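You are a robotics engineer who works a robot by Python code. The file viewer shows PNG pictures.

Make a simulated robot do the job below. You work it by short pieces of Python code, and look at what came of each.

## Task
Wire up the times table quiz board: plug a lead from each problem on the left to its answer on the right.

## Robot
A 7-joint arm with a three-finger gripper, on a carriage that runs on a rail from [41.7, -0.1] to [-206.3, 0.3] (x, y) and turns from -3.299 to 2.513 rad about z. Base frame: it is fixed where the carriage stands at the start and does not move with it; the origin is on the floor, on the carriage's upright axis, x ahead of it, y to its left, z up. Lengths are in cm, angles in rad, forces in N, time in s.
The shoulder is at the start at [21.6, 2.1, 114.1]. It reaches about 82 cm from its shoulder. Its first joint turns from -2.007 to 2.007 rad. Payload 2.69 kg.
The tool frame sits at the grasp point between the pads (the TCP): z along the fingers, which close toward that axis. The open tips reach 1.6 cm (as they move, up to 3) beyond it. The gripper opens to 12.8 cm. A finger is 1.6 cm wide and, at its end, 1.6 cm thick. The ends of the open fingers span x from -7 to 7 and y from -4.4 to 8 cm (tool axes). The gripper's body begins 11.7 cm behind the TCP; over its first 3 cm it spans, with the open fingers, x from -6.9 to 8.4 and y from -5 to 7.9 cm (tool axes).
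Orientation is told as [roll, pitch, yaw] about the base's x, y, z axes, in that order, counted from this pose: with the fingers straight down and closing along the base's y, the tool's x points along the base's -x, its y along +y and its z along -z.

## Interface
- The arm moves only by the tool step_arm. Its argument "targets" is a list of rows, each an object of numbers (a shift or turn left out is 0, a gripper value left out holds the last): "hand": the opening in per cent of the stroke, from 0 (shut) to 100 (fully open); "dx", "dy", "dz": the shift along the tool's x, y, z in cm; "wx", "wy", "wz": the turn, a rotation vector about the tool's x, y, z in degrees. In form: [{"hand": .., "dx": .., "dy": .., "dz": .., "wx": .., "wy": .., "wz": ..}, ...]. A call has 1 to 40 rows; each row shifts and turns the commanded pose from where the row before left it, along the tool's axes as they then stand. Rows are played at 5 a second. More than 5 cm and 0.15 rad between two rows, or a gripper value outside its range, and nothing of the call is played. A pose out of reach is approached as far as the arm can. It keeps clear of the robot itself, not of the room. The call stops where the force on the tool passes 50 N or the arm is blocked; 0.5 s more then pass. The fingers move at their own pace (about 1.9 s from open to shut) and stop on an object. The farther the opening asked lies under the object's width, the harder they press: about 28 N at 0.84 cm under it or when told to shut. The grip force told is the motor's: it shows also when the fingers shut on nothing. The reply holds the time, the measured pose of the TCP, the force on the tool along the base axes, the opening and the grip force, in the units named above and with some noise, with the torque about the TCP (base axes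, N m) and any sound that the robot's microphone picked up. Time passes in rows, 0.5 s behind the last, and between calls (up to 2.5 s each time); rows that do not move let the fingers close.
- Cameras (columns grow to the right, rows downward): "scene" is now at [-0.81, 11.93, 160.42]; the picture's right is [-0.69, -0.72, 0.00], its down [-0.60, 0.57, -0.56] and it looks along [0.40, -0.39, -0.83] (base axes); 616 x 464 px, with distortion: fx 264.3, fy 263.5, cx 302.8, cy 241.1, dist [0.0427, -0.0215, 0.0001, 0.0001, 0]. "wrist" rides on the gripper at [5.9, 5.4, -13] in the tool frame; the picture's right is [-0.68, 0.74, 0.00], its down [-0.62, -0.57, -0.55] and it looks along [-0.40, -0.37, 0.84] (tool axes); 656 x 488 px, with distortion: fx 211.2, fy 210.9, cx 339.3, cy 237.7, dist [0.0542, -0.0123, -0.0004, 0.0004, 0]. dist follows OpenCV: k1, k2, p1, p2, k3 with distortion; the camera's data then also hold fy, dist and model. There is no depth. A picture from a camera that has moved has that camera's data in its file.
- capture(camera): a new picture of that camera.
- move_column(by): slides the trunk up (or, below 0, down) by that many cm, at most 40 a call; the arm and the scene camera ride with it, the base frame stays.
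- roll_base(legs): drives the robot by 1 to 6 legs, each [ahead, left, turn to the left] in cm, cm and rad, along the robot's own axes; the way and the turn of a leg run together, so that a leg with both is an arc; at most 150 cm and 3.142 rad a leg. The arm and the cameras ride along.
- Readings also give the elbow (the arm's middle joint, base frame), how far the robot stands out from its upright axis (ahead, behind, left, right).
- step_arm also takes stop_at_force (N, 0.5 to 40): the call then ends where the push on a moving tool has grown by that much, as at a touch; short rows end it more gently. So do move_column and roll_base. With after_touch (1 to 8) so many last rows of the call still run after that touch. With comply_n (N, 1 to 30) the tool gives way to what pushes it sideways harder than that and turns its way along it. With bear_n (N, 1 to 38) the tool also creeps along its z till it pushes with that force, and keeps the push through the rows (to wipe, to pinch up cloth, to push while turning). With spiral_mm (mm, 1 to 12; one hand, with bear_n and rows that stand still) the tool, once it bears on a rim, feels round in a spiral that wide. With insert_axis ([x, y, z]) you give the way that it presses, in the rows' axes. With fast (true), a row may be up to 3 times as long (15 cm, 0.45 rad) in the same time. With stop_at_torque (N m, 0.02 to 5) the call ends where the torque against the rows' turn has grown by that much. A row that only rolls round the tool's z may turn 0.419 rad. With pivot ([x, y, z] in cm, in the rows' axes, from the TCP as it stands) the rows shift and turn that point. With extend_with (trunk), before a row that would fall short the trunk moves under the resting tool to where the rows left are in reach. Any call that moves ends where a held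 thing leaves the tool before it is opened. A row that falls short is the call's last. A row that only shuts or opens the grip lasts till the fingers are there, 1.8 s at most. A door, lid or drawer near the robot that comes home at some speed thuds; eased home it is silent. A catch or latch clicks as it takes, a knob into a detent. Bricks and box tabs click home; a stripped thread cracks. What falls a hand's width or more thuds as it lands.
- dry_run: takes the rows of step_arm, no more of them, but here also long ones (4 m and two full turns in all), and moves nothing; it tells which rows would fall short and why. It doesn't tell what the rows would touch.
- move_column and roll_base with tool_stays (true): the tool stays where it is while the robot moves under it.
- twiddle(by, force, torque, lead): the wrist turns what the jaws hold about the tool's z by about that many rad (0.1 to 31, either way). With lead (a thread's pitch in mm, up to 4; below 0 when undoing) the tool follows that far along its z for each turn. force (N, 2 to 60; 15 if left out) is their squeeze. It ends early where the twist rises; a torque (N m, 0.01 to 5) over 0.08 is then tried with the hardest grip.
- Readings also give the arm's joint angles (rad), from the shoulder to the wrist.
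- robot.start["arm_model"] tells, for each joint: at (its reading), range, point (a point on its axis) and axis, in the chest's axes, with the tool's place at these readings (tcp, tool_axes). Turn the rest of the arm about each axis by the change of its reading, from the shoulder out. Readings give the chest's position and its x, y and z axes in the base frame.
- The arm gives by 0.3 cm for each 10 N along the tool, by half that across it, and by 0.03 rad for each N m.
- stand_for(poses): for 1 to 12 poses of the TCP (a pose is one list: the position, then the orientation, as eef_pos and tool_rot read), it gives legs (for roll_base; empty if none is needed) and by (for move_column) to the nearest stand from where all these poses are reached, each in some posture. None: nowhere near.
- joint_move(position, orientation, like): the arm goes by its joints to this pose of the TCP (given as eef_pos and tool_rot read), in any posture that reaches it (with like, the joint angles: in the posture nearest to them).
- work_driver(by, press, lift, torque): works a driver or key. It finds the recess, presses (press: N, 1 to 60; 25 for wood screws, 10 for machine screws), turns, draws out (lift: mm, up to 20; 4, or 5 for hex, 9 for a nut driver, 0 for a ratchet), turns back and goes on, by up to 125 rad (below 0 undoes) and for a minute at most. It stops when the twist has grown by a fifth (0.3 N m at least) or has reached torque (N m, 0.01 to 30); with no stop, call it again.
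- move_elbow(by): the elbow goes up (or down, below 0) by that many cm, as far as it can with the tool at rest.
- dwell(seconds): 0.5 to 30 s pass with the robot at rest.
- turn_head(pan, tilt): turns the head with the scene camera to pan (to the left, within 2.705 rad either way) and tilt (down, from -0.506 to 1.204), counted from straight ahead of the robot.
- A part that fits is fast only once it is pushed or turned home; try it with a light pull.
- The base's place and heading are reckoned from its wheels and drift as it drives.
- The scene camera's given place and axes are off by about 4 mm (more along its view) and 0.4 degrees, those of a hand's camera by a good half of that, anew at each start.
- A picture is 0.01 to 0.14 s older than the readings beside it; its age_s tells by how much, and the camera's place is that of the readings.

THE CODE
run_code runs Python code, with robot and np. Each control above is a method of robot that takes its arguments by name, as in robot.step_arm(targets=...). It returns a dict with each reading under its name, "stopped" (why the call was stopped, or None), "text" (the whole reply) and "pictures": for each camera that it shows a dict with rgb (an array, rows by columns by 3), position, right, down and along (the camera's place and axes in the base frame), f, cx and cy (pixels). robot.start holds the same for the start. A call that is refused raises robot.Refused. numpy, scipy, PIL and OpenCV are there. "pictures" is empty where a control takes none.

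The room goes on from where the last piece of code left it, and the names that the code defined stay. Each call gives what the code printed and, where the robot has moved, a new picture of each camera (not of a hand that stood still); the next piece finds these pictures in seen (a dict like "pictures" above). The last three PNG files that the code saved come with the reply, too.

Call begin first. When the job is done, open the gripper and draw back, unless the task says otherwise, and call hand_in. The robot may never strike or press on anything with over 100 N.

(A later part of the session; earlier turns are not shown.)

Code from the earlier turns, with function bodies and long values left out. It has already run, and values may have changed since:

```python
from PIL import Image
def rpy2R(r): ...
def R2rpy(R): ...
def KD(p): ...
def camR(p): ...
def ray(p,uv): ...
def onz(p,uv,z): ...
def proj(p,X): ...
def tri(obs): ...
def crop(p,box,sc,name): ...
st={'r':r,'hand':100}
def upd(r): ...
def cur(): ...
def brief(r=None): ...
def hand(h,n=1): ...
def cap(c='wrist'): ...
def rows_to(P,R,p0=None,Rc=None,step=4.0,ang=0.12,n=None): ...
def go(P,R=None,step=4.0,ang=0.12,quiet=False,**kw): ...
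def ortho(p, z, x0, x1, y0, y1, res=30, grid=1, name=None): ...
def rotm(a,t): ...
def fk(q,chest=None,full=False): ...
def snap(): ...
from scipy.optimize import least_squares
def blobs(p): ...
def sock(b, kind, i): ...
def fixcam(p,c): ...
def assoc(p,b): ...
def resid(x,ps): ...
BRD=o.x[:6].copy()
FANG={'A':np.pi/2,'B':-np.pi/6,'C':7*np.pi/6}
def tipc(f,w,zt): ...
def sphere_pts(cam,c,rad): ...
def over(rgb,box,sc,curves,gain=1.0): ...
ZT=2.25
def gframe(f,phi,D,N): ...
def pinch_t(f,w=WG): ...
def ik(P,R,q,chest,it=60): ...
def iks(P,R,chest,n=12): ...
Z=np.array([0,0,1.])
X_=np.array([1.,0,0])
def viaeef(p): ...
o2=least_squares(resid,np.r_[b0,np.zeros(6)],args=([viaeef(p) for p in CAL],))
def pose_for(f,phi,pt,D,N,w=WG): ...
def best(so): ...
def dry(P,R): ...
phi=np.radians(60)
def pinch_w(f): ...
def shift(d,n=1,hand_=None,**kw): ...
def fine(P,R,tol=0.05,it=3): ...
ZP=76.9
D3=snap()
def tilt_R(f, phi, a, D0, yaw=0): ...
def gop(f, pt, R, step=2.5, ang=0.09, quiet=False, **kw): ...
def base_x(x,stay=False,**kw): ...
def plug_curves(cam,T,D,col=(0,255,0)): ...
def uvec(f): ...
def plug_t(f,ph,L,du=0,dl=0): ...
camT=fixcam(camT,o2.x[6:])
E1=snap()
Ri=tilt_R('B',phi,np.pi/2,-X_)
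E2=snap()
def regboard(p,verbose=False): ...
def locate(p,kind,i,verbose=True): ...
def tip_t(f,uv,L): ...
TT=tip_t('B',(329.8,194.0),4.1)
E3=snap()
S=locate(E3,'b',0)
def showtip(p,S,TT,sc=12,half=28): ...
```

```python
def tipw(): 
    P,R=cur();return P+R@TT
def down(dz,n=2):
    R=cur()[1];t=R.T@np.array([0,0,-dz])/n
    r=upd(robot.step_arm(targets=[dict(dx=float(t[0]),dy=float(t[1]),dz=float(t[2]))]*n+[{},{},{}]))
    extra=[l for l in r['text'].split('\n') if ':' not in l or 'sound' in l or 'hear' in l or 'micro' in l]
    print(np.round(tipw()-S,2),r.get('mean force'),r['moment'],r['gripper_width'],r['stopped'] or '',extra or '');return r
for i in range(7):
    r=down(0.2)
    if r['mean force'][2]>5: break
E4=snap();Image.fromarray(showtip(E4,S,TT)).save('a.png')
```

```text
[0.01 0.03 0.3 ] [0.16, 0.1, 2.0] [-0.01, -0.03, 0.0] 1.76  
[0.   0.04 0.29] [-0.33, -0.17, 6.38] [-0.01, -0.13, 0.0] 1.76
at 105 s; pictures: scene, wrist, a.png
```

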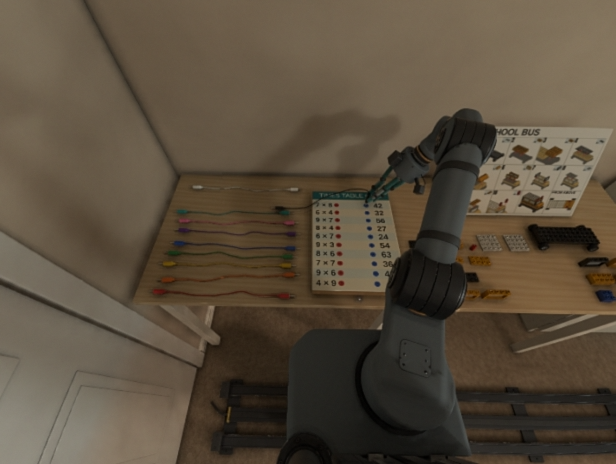

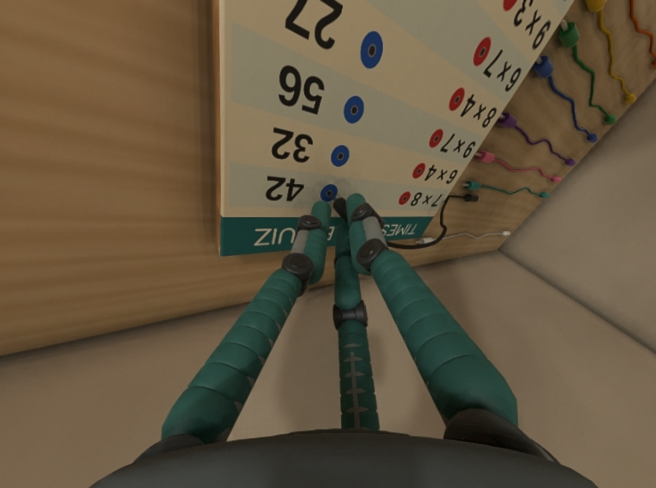

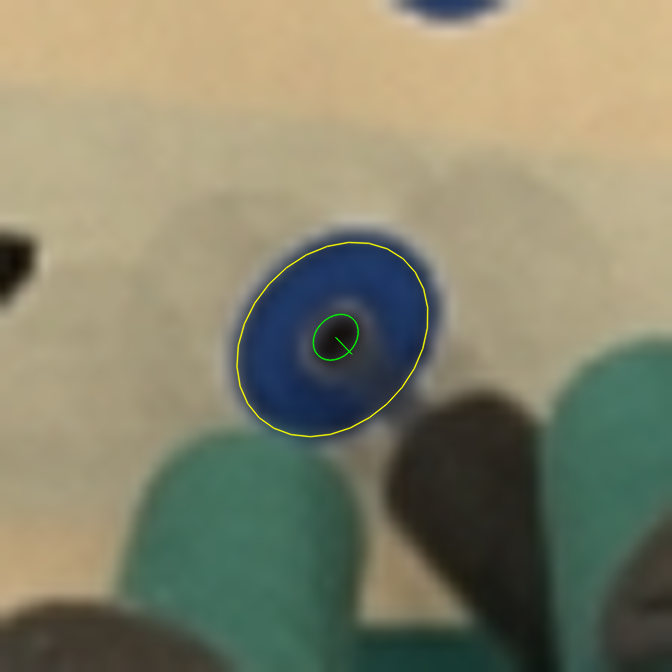

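```python
S=locate(E4,'b',0)
Tw=onz(viaeef(E4),(330.1,194.3),S[2]);print(Tw-S)
TT=E4['R'].T@(Tw-E4['P']);T0,D0=plug_t('B',phi,0);print(TT,(TT-T0)@D0,(TT-T0)@np.cross(Z,uvec('B')))
shift([0,0,0.6],2);E5=snap();S=locate(E5,'b',0);d=S-tipw();print(d)
shift([d[0],d[1],0],1);E5=snap();S=locate(E5,'b',0);print(tipw()-S)
for i in range(5):
    r=down(0.2)
    if r['mean force'][2]>5: break
E6=snap();Image.fromarray(np.hstack([showtip(E5,S,TT),showtip(E6,S,TT)])).save('a.png')
```

```text
board [-0.149, 0.078, 0.093, 0.004] 9 rms 0.14
[ 0.21 -0.16  0.  ]
[ 0.86 -0.55  6.21] 4.363476308317731 -0.0518475799546723
board [-0.005, 0.091, -0.009, 0.001] 9 rms 0.14
[-0.31  0.24 -0.31]
board [-0.208, 0.07, 0.145, 0.004] 9 rms 0.16
[-0.04 -0.02  0.29]
[-0.02 -0.09  0.  ] [-0.17, -0.1, -0.29] [0.01, 0.01, 0.01] 1.76  
[ 0.01 -0.06 -0.27] [0.13, -0.3, 0.08] [0.0, -0.03, 0.0] 1.76  
[ 0.01  0.02 -0.38] [0.52, -0.06, -0.03] [0.05, -0.02, 0.02] 1.76  
[ 0.1  -0.09 -0.46] [0.47, -0.1, 0.88] [-0.04, -0.05, 0.02] 1.76  
[-0.01 -0.16 -0.6 ] [0.03, -0.27, 3.12] [0.02, -0.09, -0.02] 1.76
at 113 s; pictures: scene, wrist, a.png
```

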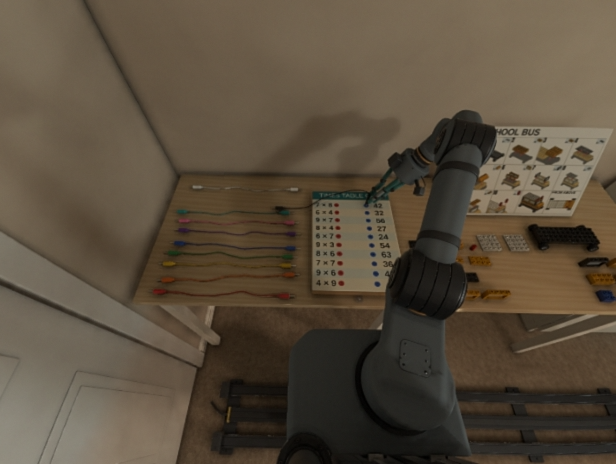

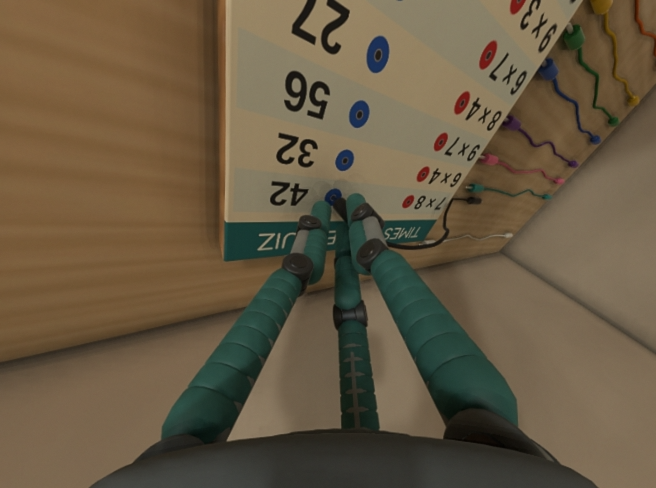

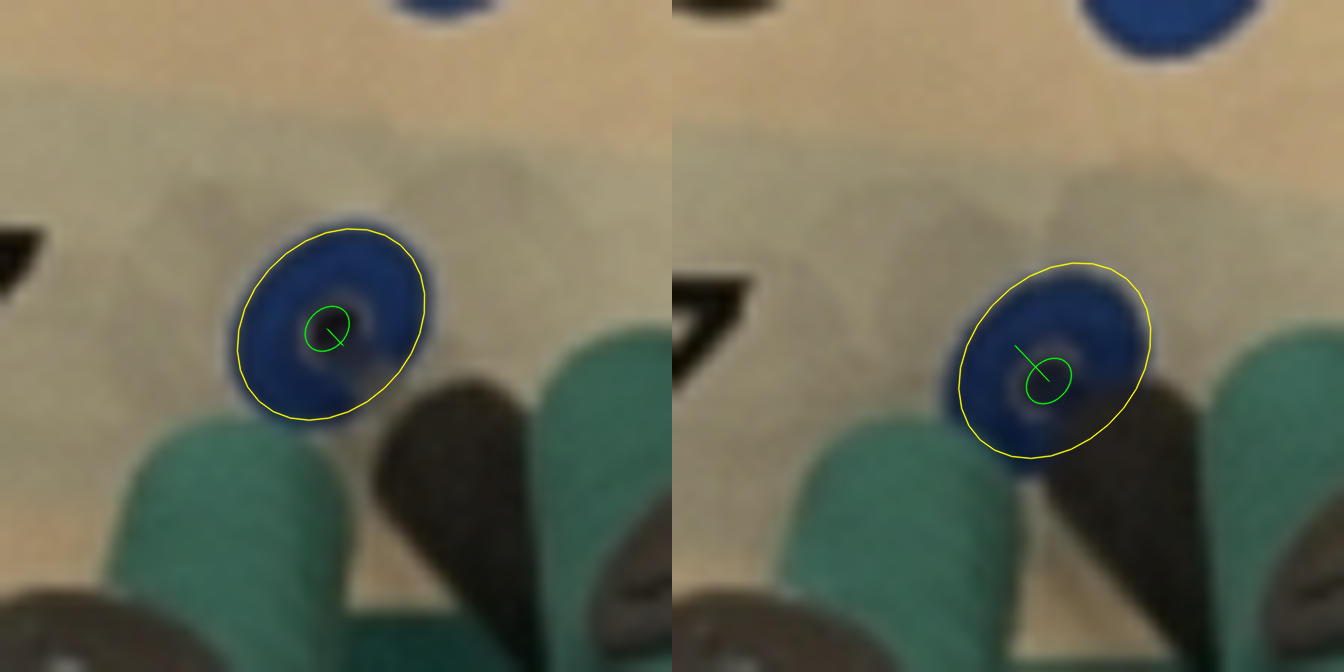

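```python
for i in range(12):
    r=down(0.2)
    if r['mean force'][2]>18: break
E7=snap();S7=locate(E7,'b',0);print(tipw()-S7);Image.fromarray(showtip(E7,S7,TT)).save('a.png');print(r['text'])
```

```text
[-0.04 -0.06 -0.91] [0.23, -2.26, 2.51] [-0.1, -0.05, -0.05] 1.76  
[ 0.07  0.04 -1.07] [-0.02, -0.91, 2.61] [-0.01, -0.04, -0.02] 1.76  
[ 0.09  0.01 -1.23] [0.09, -0.62, 3.73] [-0.03, -0.05, -0.02] 1.76  
[-0.01 -0.08 -1.31] [-0.86, -0.6, 6.33] [-0.05, -0.11, -0.03] 1.76  
[ 0.1  -0.   -1.45] [-1.38, -0.22, 8.69] [0.0, -0.17, -0.02] 1.76  
[ 0.12 -0.11 -1.48] [-1.23, -0.07, 10.78] [-0.02, -0.19, -0.01] 1.76  
[ 0.05 -0.15 -1.86] [-0.67, -0.75, 7.75] [-0.03, -0.15, -0.02] 1.76  ['heard: snap']
[ 0.05 -0.16 -1.87] [-1.3, -0.34, 10.99] [-0.02, -0.15, -0.03] 1.76  
[ 0.07 -0.16 -1.86] [-1.2, -0.49, 14.9] [0.03, -0.24, -0.01] 1.76  
[ 0.07 -0.15 -1.87] [-2.29, -0.52, 19.04] [-0.02, -0.3, 0.0] 1.76  
board [-0.147, -0.067, 0.014, 0.002] 8 rms 0.13
[ 0.01 -0.02 -1.74]
time: 124.2
eef_pos: [-2.16, -66.08, 83.34]
tool_rot: [0.282, -0.456, -0.591]
wrist_force: [-1.9, 1.1, 19.1]
mean force: [-2.29, -0.52, 19.04]
moment: [-0.02, -0.3, 0.0]
gripper_width: 1.76
finger_force: 26.5
joint angles: [0.298, 0.077, 1.145, 1.094, 0.155, 1.374, -2.086]
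elbow: [-8.89, -46.97, 119.17]
joints allow a turn about the tool's z of: [5.236, -1.047]
trunk travel left (down, up): [-72.1, 26.9]
robot x, y, heading: [5.29, -0.06, -1.563]
stands out: [72.6, 21.8, 57.7, 232.6]
chest position: [5.18, 0.25, 110.49]
chest axes: [[0.0117, -0.9999, 0.002], [0.9999, 0.0117, 0.0001], [-0.0001, 0.002, 1.0]]
head pan, tilt: [0.0, 1.0]
at 125 s; pictures: scene, wrist, a.png
```

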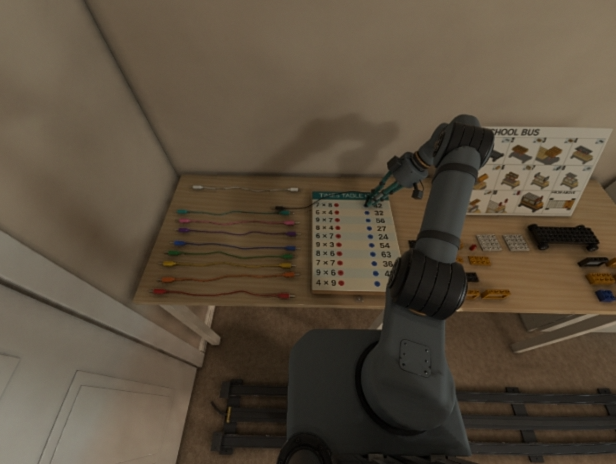

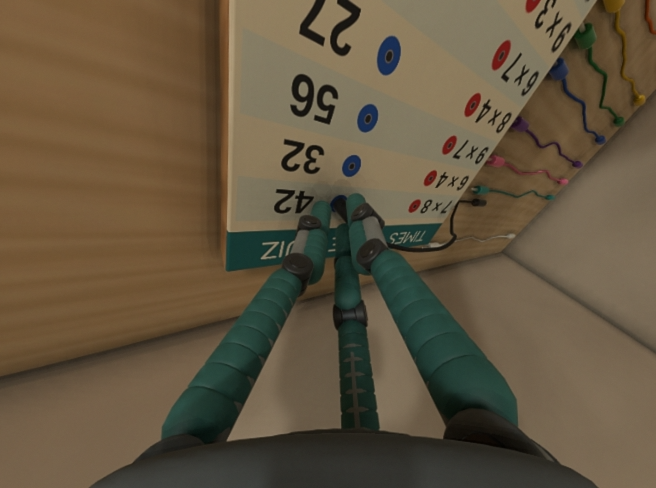

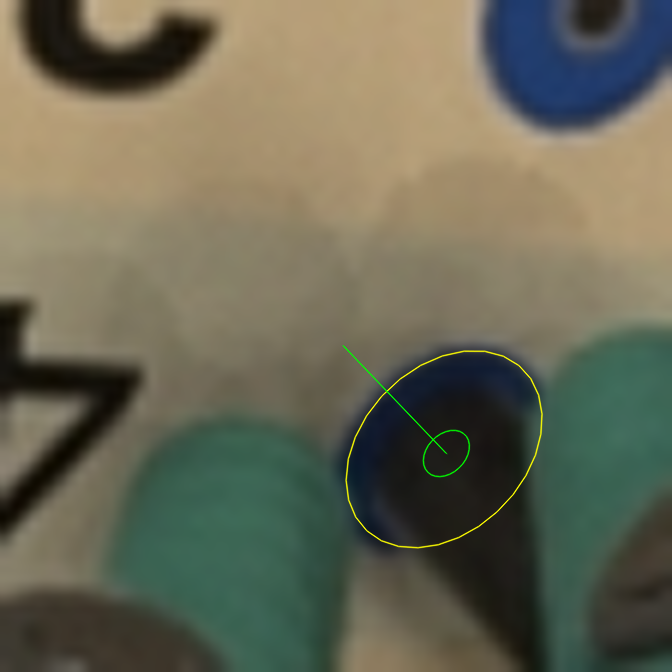

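```python
down(-0.6);down(-0.25);down(-0.15)
if st['r']['mean force'][2]>-2: down(-0.1)
down(0.15)
hand(24);brief()
Rr=cur()[1];shift(-Rr[:,2]*4,4);shift([0,0,6],3);brief()
F1=snap();crop(cap('scene'),(260,140,420,240),6,'b.png')
```

```text
[ 0.07 -0.16 -1.87] [-0.89, -2.72, 6.51] [-0.12, -0.15, -0.07] 1.76  
[ 0.07 -0.16 -1.87] [-0.61, -3.13, 2.64] [-0.14, -0.11, -0.09] 1.76  
[ 0.07 -0.14 -1.86] [-0.93, -3.39, 0.97] [-0.15, -0.03, -0.1] 1.76  
[ 0.07 -0.15 -1.86] [-1.73, -0.34, -2.59] [-0.02, 0.11, -0.03] 1.76  
[ 0.07 -0.14 -1.86] [-2.48, -1.45, -1.19] [-0.08, 0.12, -0.02] 1.76  
t 131.1 pos [-1.85, -65.89, 83.46] rot [0.282, -0.452, -0.589] F [-0.7, -0.5, 0.0] M [-0.02, 0.04, 0.02] w 3.02 0.1 stop None
t 133.5 pos [-3.94, -65.93, 92.87] rot [0.279, -0.45, -0.588] F [0.1, -1.1, 0.3] M [0.02, 0.0, 0.06] w 3.02 0.0 stop None
at 134 s; pictures: scene, wrist, b.png
```

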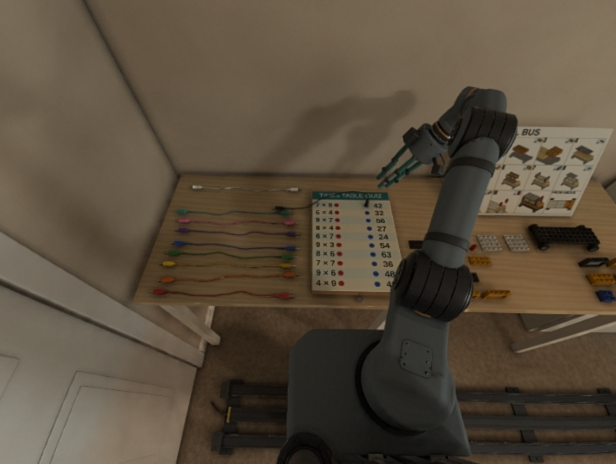

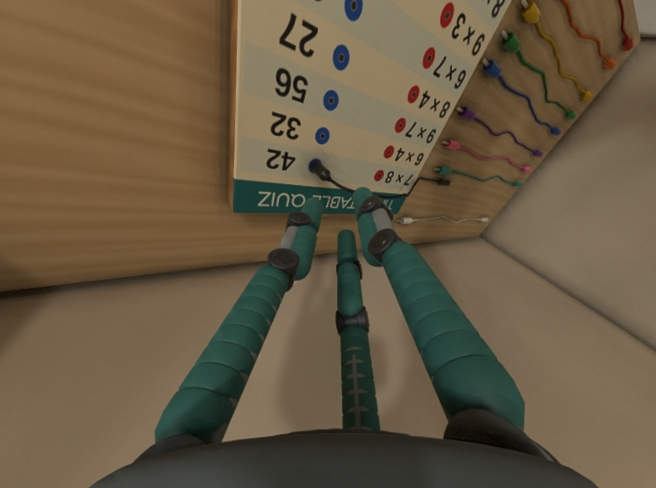

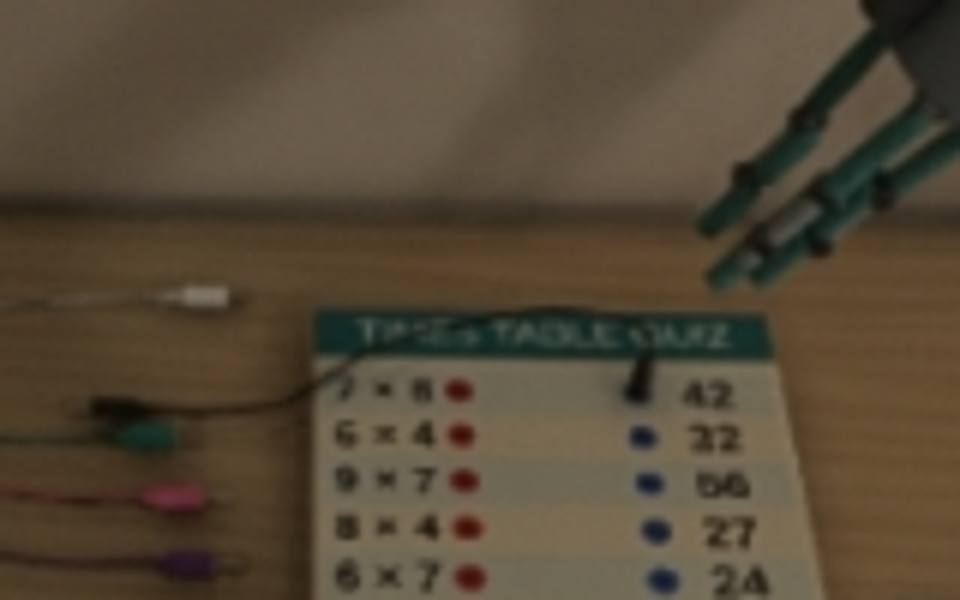

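```python
go([0,-62,100],rpy2R([0,0,-0.8]),step=3)
base_x(18)
go([33,-64,92],rpy2R([0,0,-np.pi/2]),step=3);G1=snap()
Image.fromarray(ortho(viaeef(G1),ZP,22,42,-72,-58,res=50)).save('a.png')
```

```text
t 135.5 pos [-0.1, -62.03, 99.94] rot [-0.006, 0.001, -0.802] F [-0.2, 0.5, -1.1] M [0.02, 0.0, 0.0] w 3.02 0.0 stop None
   err 0.12 0.006 q [0.051, 0.073, 0.532, 1.419, -0.405, 1.403, -1.279]
base [17.89, -0.06, -1.566] [12.58, -62.07, 99.99] None [0.052, 0.073, 0.538, 1.414, -0.405, 1.41, -1.285]
t 139.4 pos [33.13, -64.04, 92.06] rot [0.002, 0.002, -1.576] F [0.2, 0.3, -0.5] M [-0.02, -0.03, -0.01] w 3.02 0.0 stop None
   err 0.15 0.006 q [-0.319, 0.105, 0.766, 1.332, -0.337, 1.229, -0.112]
at 140 s; pictures: scene, wrist, a.png
```

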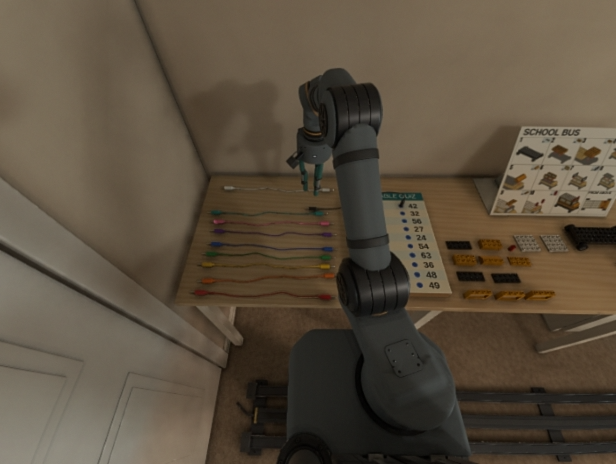

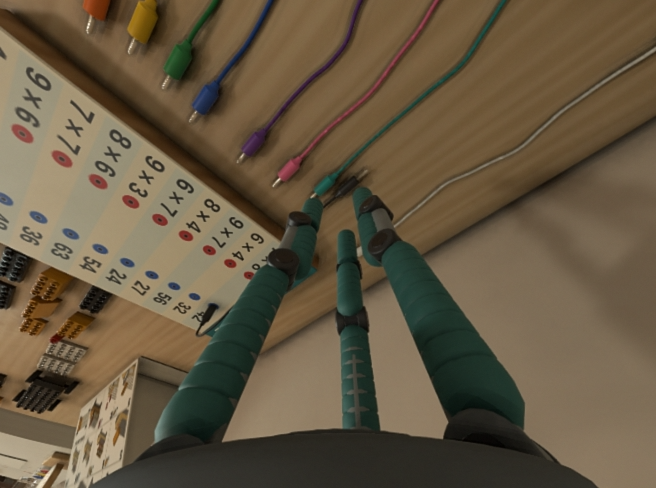

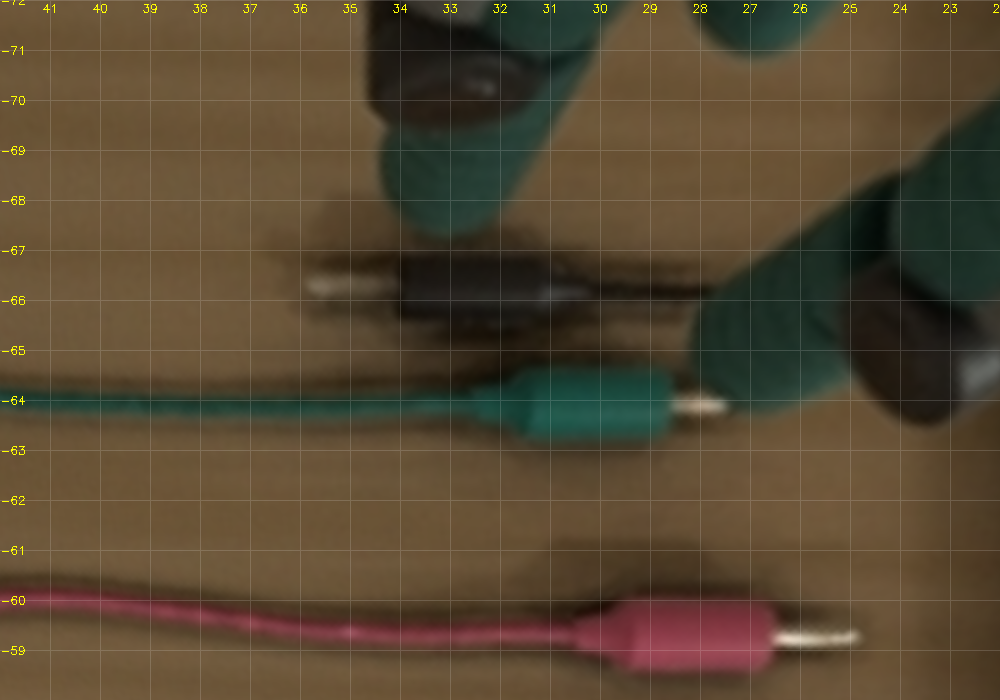

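```python
phi=np.radians(55)
hand(21)
Rp=tilt_R('A',phi,0,X_)
gop('A',[33,-67,88],Rp);gop('A',[33,-67.5,83],Rp,step=1.5);G2=snap()
Image.fromarray(ortho(viaeef(G2),ZP,24,40,-71,-60,res=50)).save('a.png')
```

```text
t 143.4 pos [31.55, -67.01, 89.92] rot [0.959, -0.003, -1.571] F [-0.5, -0.2, 0.6] M [0.0, 0.03, 0.02] w 2.63 0.1 stop None
   err 0.12 0.003 q [0.07, 0.124, 1.105, 1.262, 0.572, 1.497, -1.203]
t 144.5 pos [31.67, -67.44, 84.79] rot [0.959, -0.001, -1.571] F [1.0, 0.5, -0.4] M [-0.02, -0.01, 0.02] w 2.63 0.0 stop None
   err 0.21 0.001 q [0.073, 0.117, 1.251, 1.164, 0.604, 1.461, -1.23]
at 145 s; pictures: scene, wrist, a.png
```

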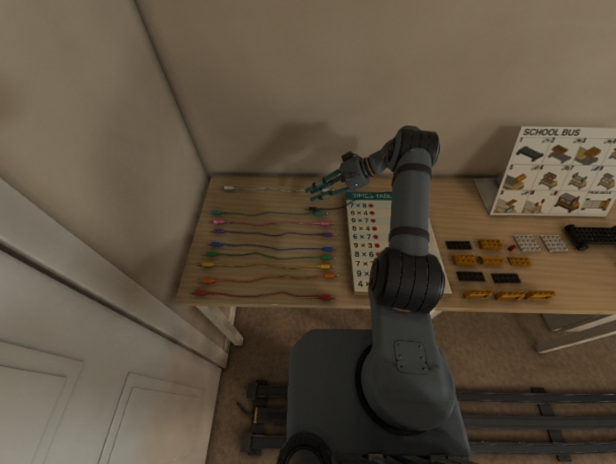

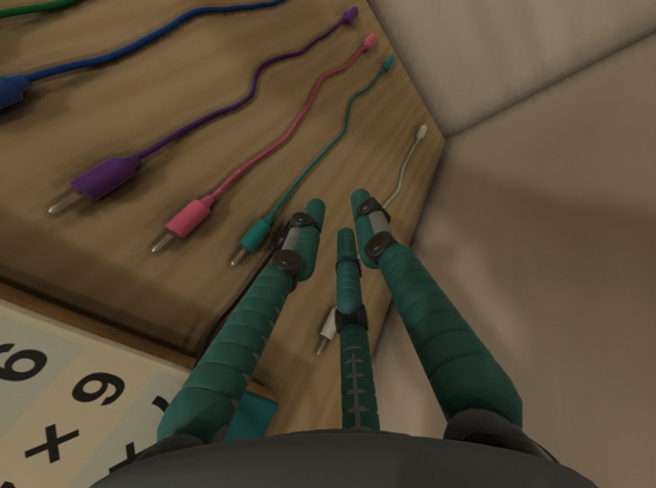

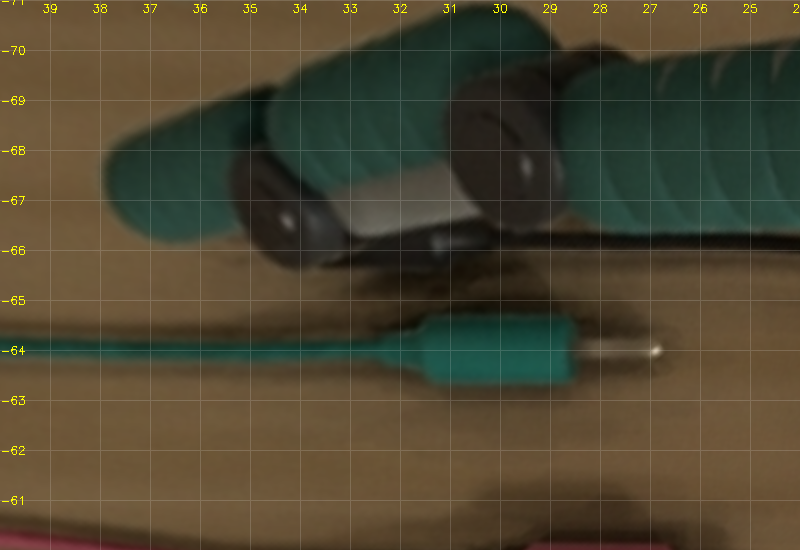

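```python
def pinch_p(p,f): return p['P']+p['R']@pinch_t(f,p['w'])
shift(np.array([33.6,-66.3,78.6])-pinch_p(G2,'A'),4)
shift([0,0,-1.3],6,stop_at_force=3);brief();print(pinch_w('A'))
hand(17);shift([0,0,-0.15],1);hand(10);brief();print(pinch_w('A'))
shift([-0.2,-2.0,0.05],6);hand(22);brief()
shift([0,0,2.5],3);shift([-1,-2.5,3.5],3);G3=snap()
Image.fromarray(ortho(viaeef(G3),ZP,24,40,-73,-62,res=50)).save('a.png')
```

```text
t 147.8 pos [32.36, -66.25, 79.57] rot [0.96, -0.001, -1.569] F [-1.0, 0.5, -0.5] M [0.0, -0.05, -0.04] w 2.63 0.0 stop None
[ 33.6  -66.25  77.41]
t 150.0 pos [32.34, -66.27, 79.36] rot [0.961, 0.005, -1.572] F [-0.6, -0.8, 0.6] M [-0.02, -0.01, -0.05] w 1.65 8.5 stop None
[ 33.72 -66.26  77.41]
t 152.6 pos [32.18, -68.25, 79.51] rot [0.961, 0.005, -1.572] F [0.1, -0.3, -0.1] M [0.05, 0.0, -0.04] w 2.85 0.1 stop None
at 155 s; pictures: scene, wrist, a.png
```

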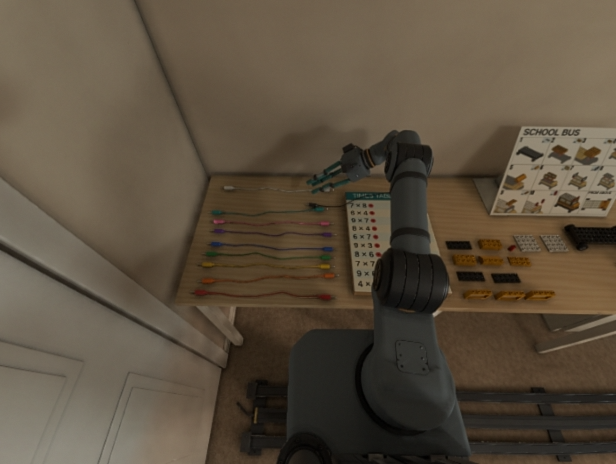

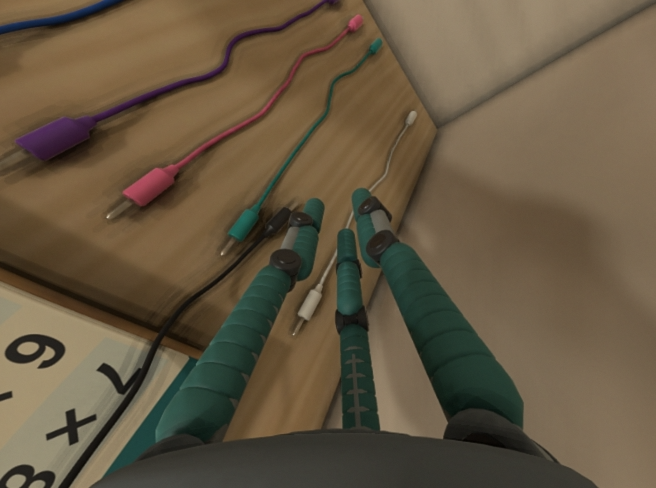

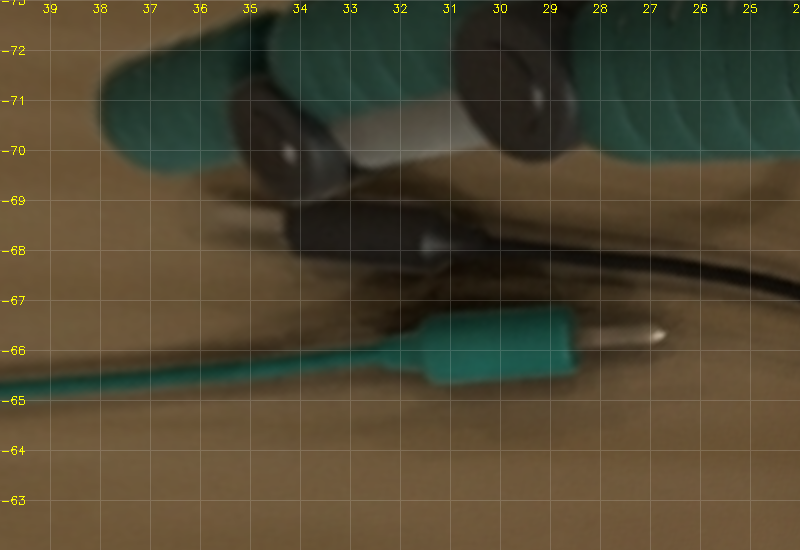

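```python
hand(20)
G3['w']=2.56
shift(np.array([33.5,-68.45,78.6])-pinch_p(G3,'A'),4)
shift([0,0,-1.35],6,stop_at_force=3);brief();print(pinch_w('A'))
hand(16.5);shift([0,0,-0.15],1);hand(8);brief();print(pinch_w('A'))
shift([0,0,2.6],4);shift([0,5.8,0],5);G4=snap();brief()
Image.fromarray(over(G4['rgb'],(270,130,410,270),5,[],1.4)).save('a.png')
```

```text
t 158.6 pos [32.36, -68.34, 79.32] rot [0.96, 0.005, -1.571] F [-0.4, 0.3, -0.5] M [-0.03, 0.0, -0.05] w 2.51 0.1 stop None
[ 33.61 -68.33  77.19]
t 165.0 pos [32.13, -68.48, 79.13] rot [0.96, 0.003, -1.571] F [-0.1, -0.1, 0.5] M [0.0, -0.01, 0.05] w 1.68 17.5 stop None
[ 33.5  -68.47  77.17]
t 168.1 pos [32.27, -62.47, 81.78] rot [0.961, 0.003, -1.57] F [-0.1, 0.2, -0.1] M [0.0, -0.01, 0.03] w 1.68 17.9 stop None
at 168 s; pictures: scene, wrist, a.png
```

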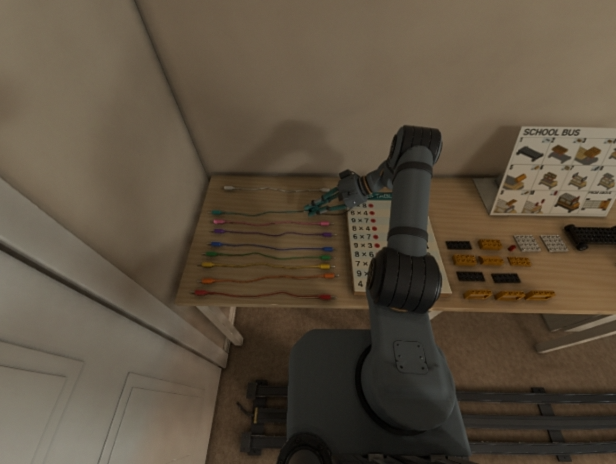

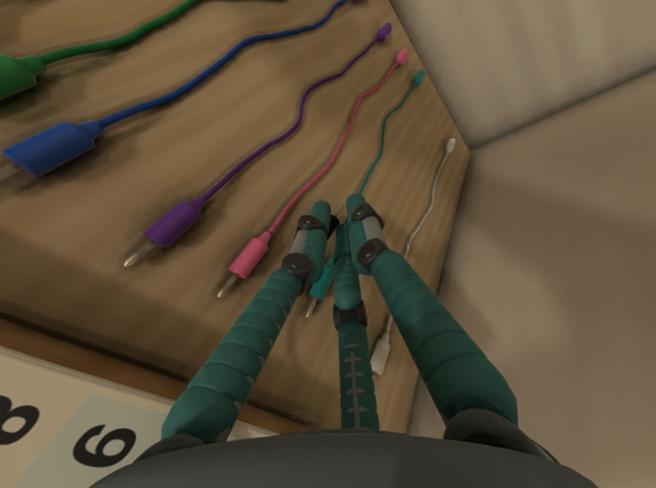

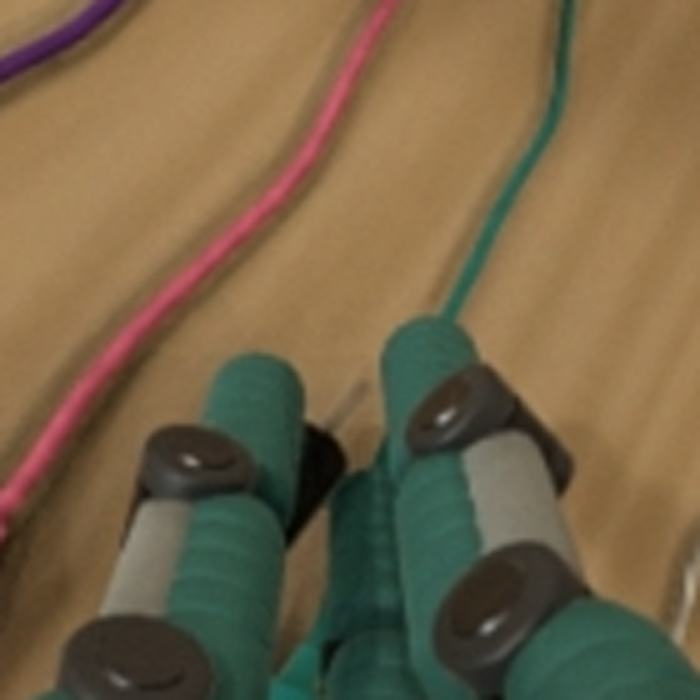

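```python
shift([0,0,-2.0],4);shift([0,0,-0.7],5,stop_at_force=3);brief()
hand(22);shift([0,0,2.5],3)
phi=np.radians(58);Rp=tilt_R('A',phi,0,X_)
gop('A',[32.5,-65.5,82],Rp,step=1.5);G5=snap()
Image.fromarray(ortho(viaeef(G5),ZP,24,40,-68,-57,res=50)).save('a.png')
```

```text
t 173.1 pos [32.27, -62.6, 79.09] rot [0.961, 0.003, -1.57] F [0.6, 0.1, 1.2] M [-0.03, 0.01, -0.01] w 1.66 23.7 stop stopped in row 5: the force on the tool changed by as much as was asked; the commanded pose now lies on the row's line, as far along as the tool got
t 175.7 pos [31.02, -65.59, 83.96] rot [1.012, -0.002, -1.566] F [0.0, 0.5, -0.4] M [-0.02, -0.07, 0.0] w 2.85 0.1 stop None
   err 0.1 0.005 q [0.096, 0.122, 1.267, 1.25, 0.644, 1.47, -1.347]
at 176 s; pictures: scene, wrist, a.png
```

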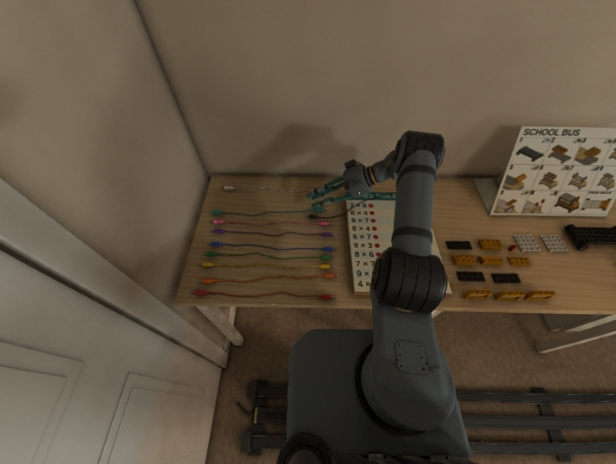

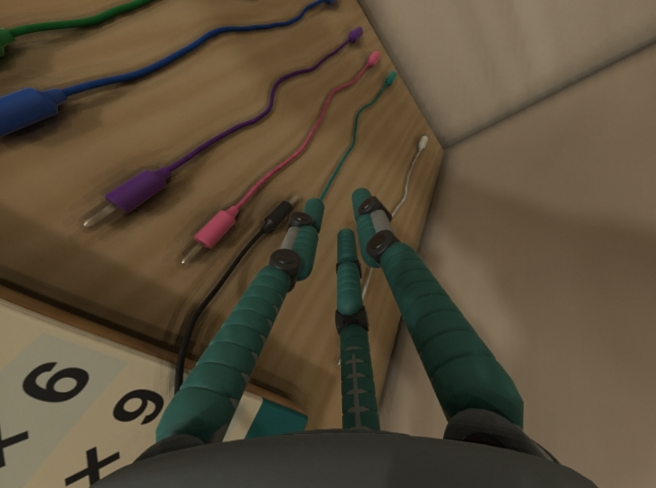

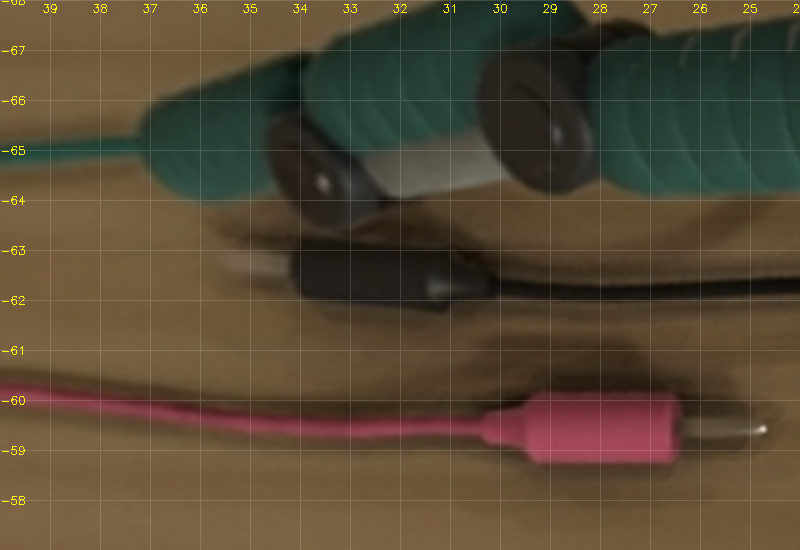

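```python
def pick(f,pic,front,rear,back=2.3,zp=None,h0=None):
    zp=ZP if zp is None else zp
    front=np.array([*front,zp]);rear=np.array([*rear,zp]);D=front-rear;D/=np.linalg.norm(D)
    R=gframe(f,phi,D,Z);pt=front-back*D
    w=st['r']['gripper_width']
    P=pt+[0,0,0.15+2.2]-R@pinch_t(f)
    r=upd(robot.step_arm(targets=rows_to(P,R,pic['P'],pic['R'],step=1.2,ang=0.05),stop_at_force=6))
    if r['stopped']: brief();return False
    r=shift([0,0,-1.75],7,stop_at_force=3)
    if r['stopped']:
        brief();print('early touch',pinch_w(f))
        if pinch_w(f)[2]>zp+0.45: return False
    hand(17)
    r=shift([0,0,-0.9],13,stop_at_force=2.5);print('touch',bool(r['stopped']),pinch_w(f)-pt)
    hand(12);hand(6);brief();st['pre']=snap();st['D']=D;st['f']=f
    shift([0,0,1.5],3);shift([0,0,3.5],3);brief()
    return 1.55<st['r']['gripper_width']<1.95 and st['r']['finger_force']>15
def inhand(p,f,L,du,dl,sc=8,ph=None):
    T,D=plug_t(f,ph or phi,L,du,dl)
    return np.hstack([over(p['rgb'],(310,175,375,235),sc,cs,1.6) for cs in([],plug_curves(camT,T,D))])
ok=pick('A',G5,(33.95,-62.67),(31.05,-62.42));print(ok)
if ok:
    H1=snap()
    gop('A',[27,-60,89],tilt_R('A',phi,np.radians(35),X_))
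    gop('A',[17,-54,88],tilt_R('A',phi,np.radians(75),X_))
    gop('A',[11.3,-52.1,85.2],tilt_R('A',phi,np.radians(90),X_),step=1.5);H2=snap()
    Image.fromarray(np.vstack([inhand(p,'A',4.3,-0.3,0) for p in(H1,H2)])).save('a.png')
```

```text
touch True [0.13 0.07 0.05]
t 189.3 pos [30.39, -62.29, 78.93] rot [1.009, 0.002, -1.657] F [-0.4, -0.4, 0.8] M [-0.06, -0.01, -0.01] w 1.67 27.7 stop None
t 192.0 pos [30.26, -62.19, 84.02] rot [1.009, 0.002, -1.657] F [0.0, 0.7, -0.6] M [0.04, 0.01, -0.01] w 1.67 28.0 stop None
True
t 194.5 pos [26.94, -59.99, 91.53] rot [0.403, 0.0, -1.578] F [-0.2, 0.1, -0.2] M [0.02, 0.02, -0.01] w 1.67 27.9 stop None
   err 0.13 0.007 q [-0.075, 0.173, 0.627, 1.751, 0.262, 1.023, -0.726]
t 196.5 pos [18.45, -54.07, 90.0] rot [-0.29, 0.0, -1.568] F [-0.1, 0.0, -0.1] M [0.01, 0.04, -0.01] w 1.67 27.9 stop None
   err 0.11 0.007 q [-0.358, 0.283, 0.511, 2.016, -0.675, 0.808, 0.241]
t 197.8 pos [13.15, -51.9, 86.57] rot [-0.562, 0.0, -1.57] F [-0.7, -0.4, -0.3] M [0.01, -0.03, 0.0] w 1.67 28.0 stop None
   err 0.22 0.004 q [-0.44, 0.349, 0.667, 2.119, -1.203, 0.794, 0.782]
at 198 s; pictures: scene, wrist, a.png
```

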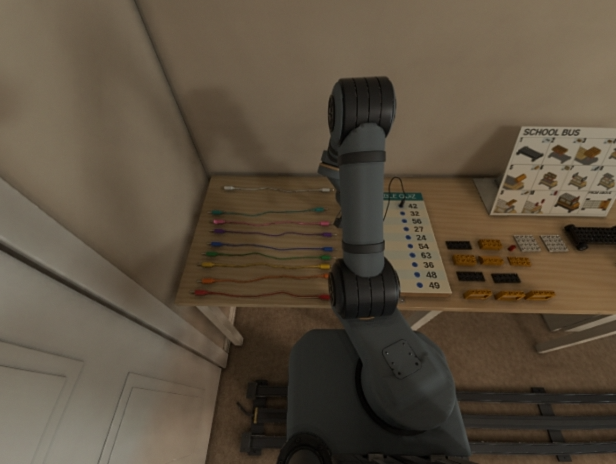

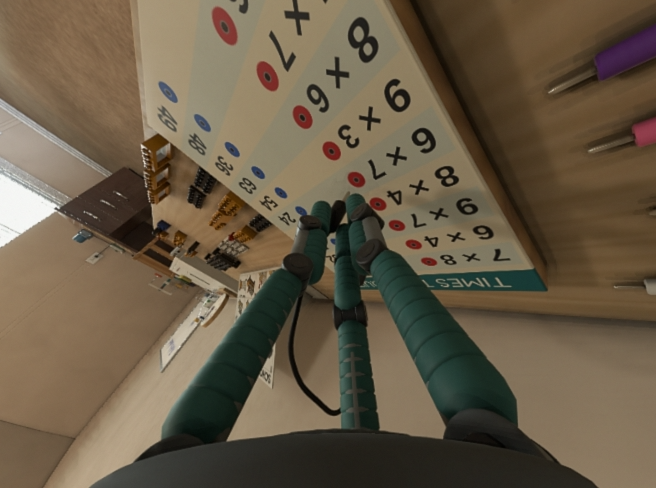

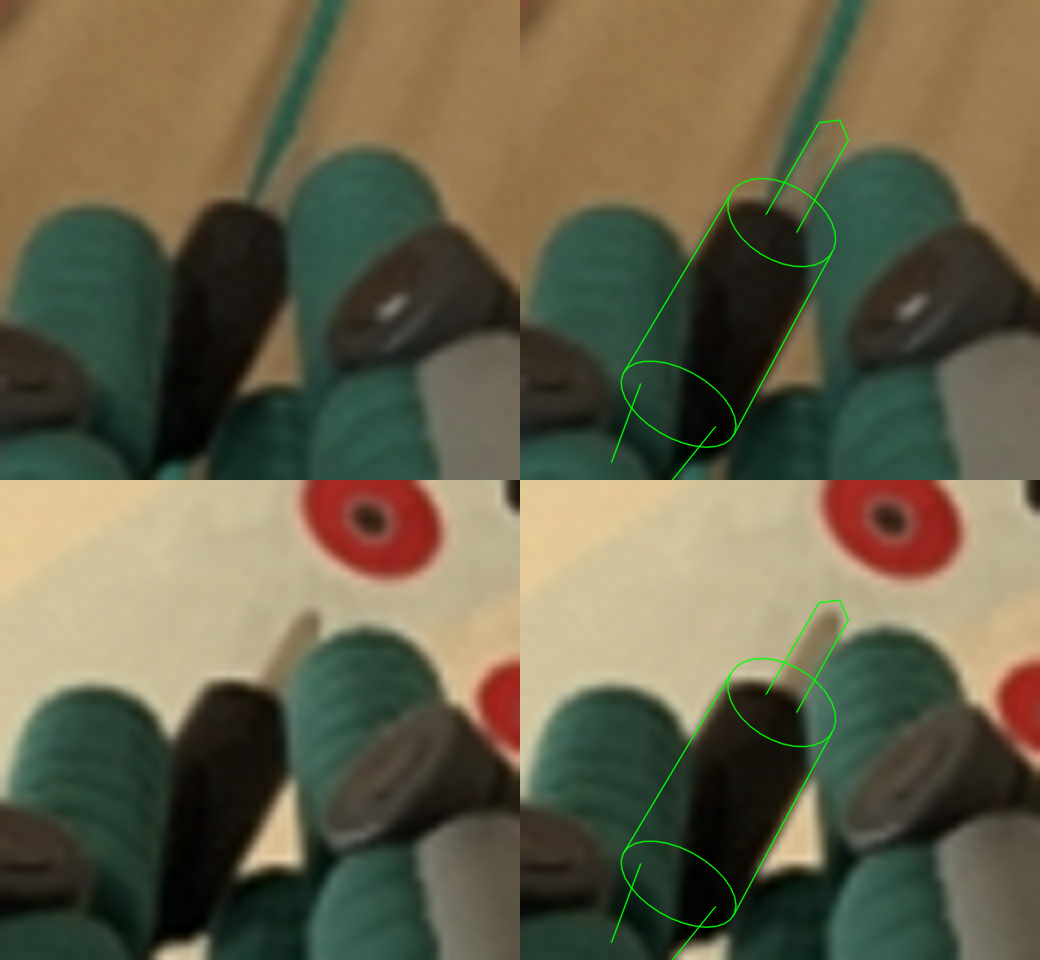

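```python
def heard(r): return [l for l in r['text'].split('\n') if l.startswith('heard')]
def rel(kind,i,TT,verbose=False):
    p=snap();S=locate(p,kind,i,verbose);return p,S,p['P']+p['R']@TT-S
def line_tip(f,uv,du,dl):
    # point on the pin tip's ray nearest to the plug's modelled axis
    o_,d=ray(camT,uv);T,D=plug_t(f,phi,0,du,dl)
    s_=np.linalg.lstsq(np.c_[d,-D],T-o_,rcond=None)[0];return o_+s_[0]*d
def decomp(f,TT):
    T0,D0=plug_t(f,phi,0);l=np.cross(Z,uvec(f));Nn=-np.cos(phi)*Z+np.sin(phi)*uvec(f)
    return np.round([(TT-T0)@D0,(TT-T0)@Nn,(TT-T0)@l],2)
def enter(kind,i,uv,TT0,tries=3):
    global TT
    TT=TT0;st['log']=[]
    for t in range(tries):
        p,S,e=rel(kind,i,TT,t==0)
        shift(np.array([0,0,0.5])-e,max(1,int(np.linalg.norm(e)/0.5)))
        p,S,e=rel(kind,i,TT)
        if np.linalg.norm(e[:2])>0.035:
            shift([-e[0],-e[1],0],1);p,S,e=rel(kind,i,TT)
        st['log'].append(showtip(p,S,TT,8))
        r=shift([0,0,-(e[2]+0.5)],10,stop_at_force=2.5)
        p,S,e2=rel(kind,i,TT);print('try',t,'aim',e,'end',e2,'stopped',bool(r['stopped']),st['r']['mean force'],heard(r))
        st['log'].append(showtip(p,S,TT,8))
        if e2[2]<-0.33 and (not r['stopped'] or e2[2]<-0.4): return True
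        if not r['stopped']: continue
        Tw=onz(viaeef(p),uv,S[2]);TT=p['R'].T@(Tw-p['P']);print('  touch; tip from hole',Tw-S,'L,du,dl',decomp(st['f'],TT))
        shift([0,0,0.5],2)
    return False
def seat(kind,i,fmax=15):
    snd=[]
    for k in range(16):
        R=cur()[1];t=R.T@np.array([0,0,-0.1])
        r=upd(robot.step_arm(targets=[dict(dx=float(t[0]),dy=float(t[1]),dz=float(t[2]))]*2+[{},{},{}]));snd+=heard(r)
        F=r['mean force'];print(round(F[2],1),end='* ' if heard(r) else ' ')
        if np.hypot(F[0],F[1])>7 or abs(r['gripper_width']-1.72)>0.2: print('odd',F,r['gripper_width']);break
        if F[2]>fmax+(0 if snd else 4) or (snd and F[2]>10): break
    p,S,e=rel(kind,i,TT);st['log'].append(showtip(p,S,TT,8));print('\ndepth',e,snd,st['r']['mean force'],st['r']['moment'])
    return bool(snd)
def pulltest(kind,i):
    F=st['r']['mean force'][2];shift([0,0,F/21],2)
    for k in range(4):
        shift([0,0,0.12],1);r=upd(robot.dwell(seconds=0.6))
        if r['mean force'][2]<-2: break
    F=r['mean force'];p,S,e=rel(kind,i,TT);print('pull',F,'depth',e)
    shift([0,0,-0.15],1);return F[2]<-1.8
def release():
    hand(23);Rr=cur()[1];shift(-Rr[:,2]*4,4);shift([0,0,7]-Rr[:,2]*2,4);brief()
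def showlog(name='a.png'):
    L=st['log'];
    while len(L)%3: L.append(np.zeros_like(L[0]))
    Image.fromarray(np.vstack([np.hstack(L[k:k+3]) for k in range(0,len(L),3)])).save(name)
uv=(348.7,191.2);T_=line_tip('A',uv,-0.3,0);print(decomp('A',T_))
ok=enter('r',4,uv,T_)
if ok: ok=seat('r',4)
showlog()
```

```text
[ 4.07 -0.29  0.01]
board [-0.158, 0.184, 0.163, 0.001] 15 rms 0.15
try 0 aim [ 0.04 -0.04  0.55] end [ 0.03  0.04 -0.5 ] stopped False [-0.23, 0.32, 1.12] []
3.2 2.5 2.3 4.6 6.8 9.5 7.8 8.0* 11.1 
depth [ 0.06  0.03 -1.77] ['heard: snap'] [0.91, -0.44, 11.59] [0.0, 0.17, 0.03]
at 218 s; pictures: scene, wrist, a.png
```

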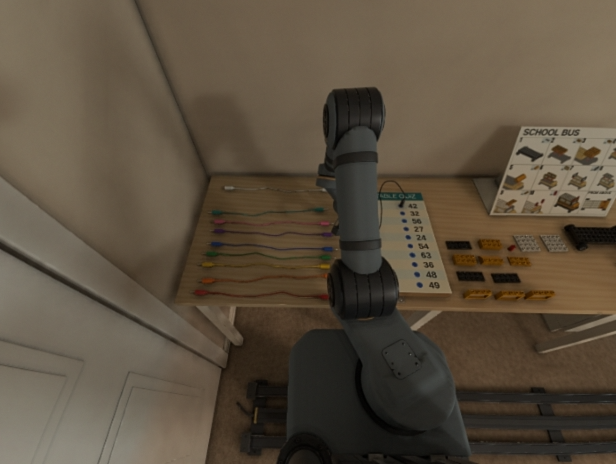

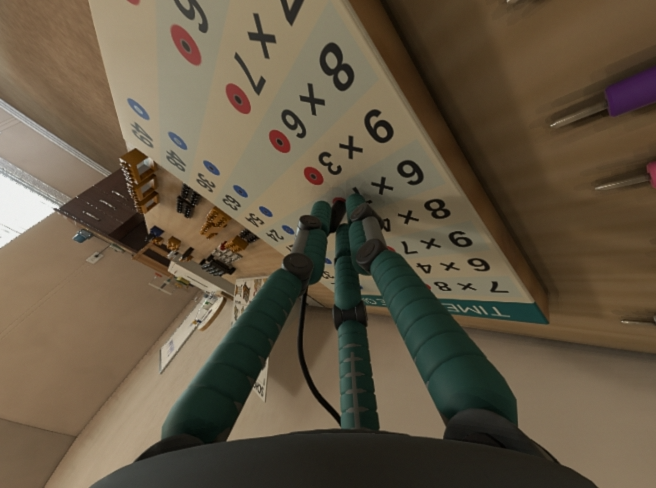

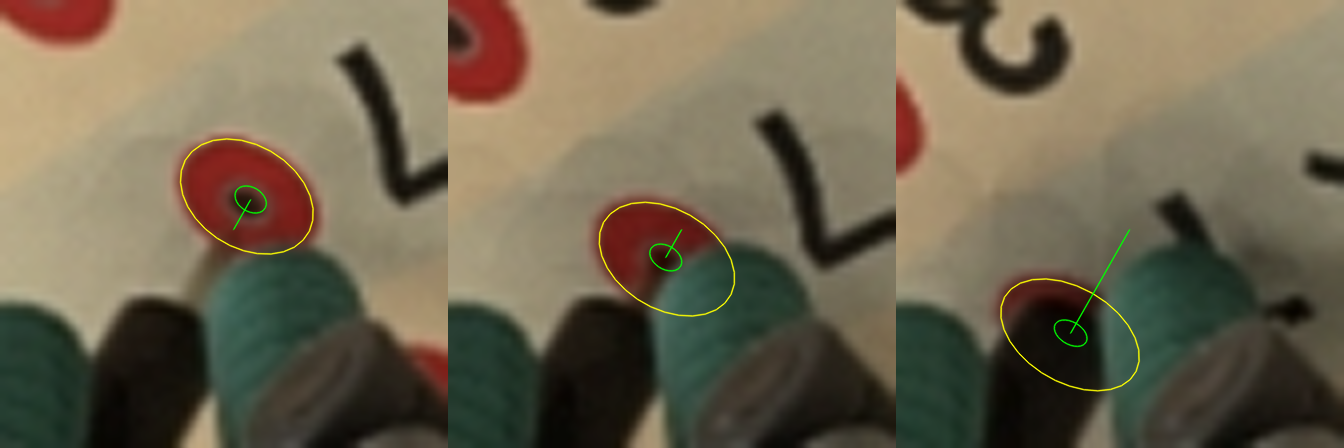

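```python
print(pulltest('r',4));release()
go([28,-56,99],rpy2R([0,0,-1.2]),step=3);I1=snap()
base_x(40.5);Image.fromarray(I1['rgb']).save('a.png')
phi=np.radians(60)
gop('B',[33,-66,88],tilt_R('B',phi,np.radians(25),-X_),step=3)
gop('B',[31.5,-69,83],tilt_R('B',phi,0,-X_));I2=snap()
Image.fromarray(ortho(viaeef(I2),ZP,23,37,-70,-60,res=50)).save('b.png')
```

```text
pull [0.15, 0.15, -6.56] depth [ 0.08  0.03 -1.75]
True
t 225.9 pos [16.52, -51.81, 95.22] rot [-0.561, -0.002, -1.57] F [-1.3, 0.4, 0.2] M [-0.01, 0.01, -0.03] w 2.9 0.1 stop None
t 228.0 pos [28.1, -56.2, 98.84] rot [-0.004, 0.0, -1.204] F [-0.4, 0.1, -0.4] M [-0.03, -0.01, 0.04] w 2.9 0.1 stop None
   err 0.27 0.006 q [-0.274, 0.122, 0.372, 1.744, -0.335, 1.203, -0.532]
base [40.81, -0.05, -1.557] [50.93, -56.09, 98.88] None [-0.274, 0.122, 0.372, 1.744, -0.335, 1.203, -0.532]
t 233.5 pos [33.51, -65.98, 90.26] rot [-0.333, 0.523, -0.616] F [0.6, 0.7, -0.2] M [-0.02, 0.04, -0.01] w 2.9 0.0 stop None
   err 0.12 0.006 q [-0.164, 0.042, 0.913, 1.347, -1.054, 1.292, -0.878]
t 235.0 pos [33.25, -69.11, 84.93] rot [-0.706, 0.845, -0.847] F [0.1, -0.6, 0.4] M [0.01, 0.02, -0.01] w 2.9 0.0 stop None
   err 0.27 0.007 q [-0.253, 0.01, 1.435, 0.808, -1.529, 1.705, -0.871]
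at 236 s; pictures: scene, wrist, a.png, b.png
```

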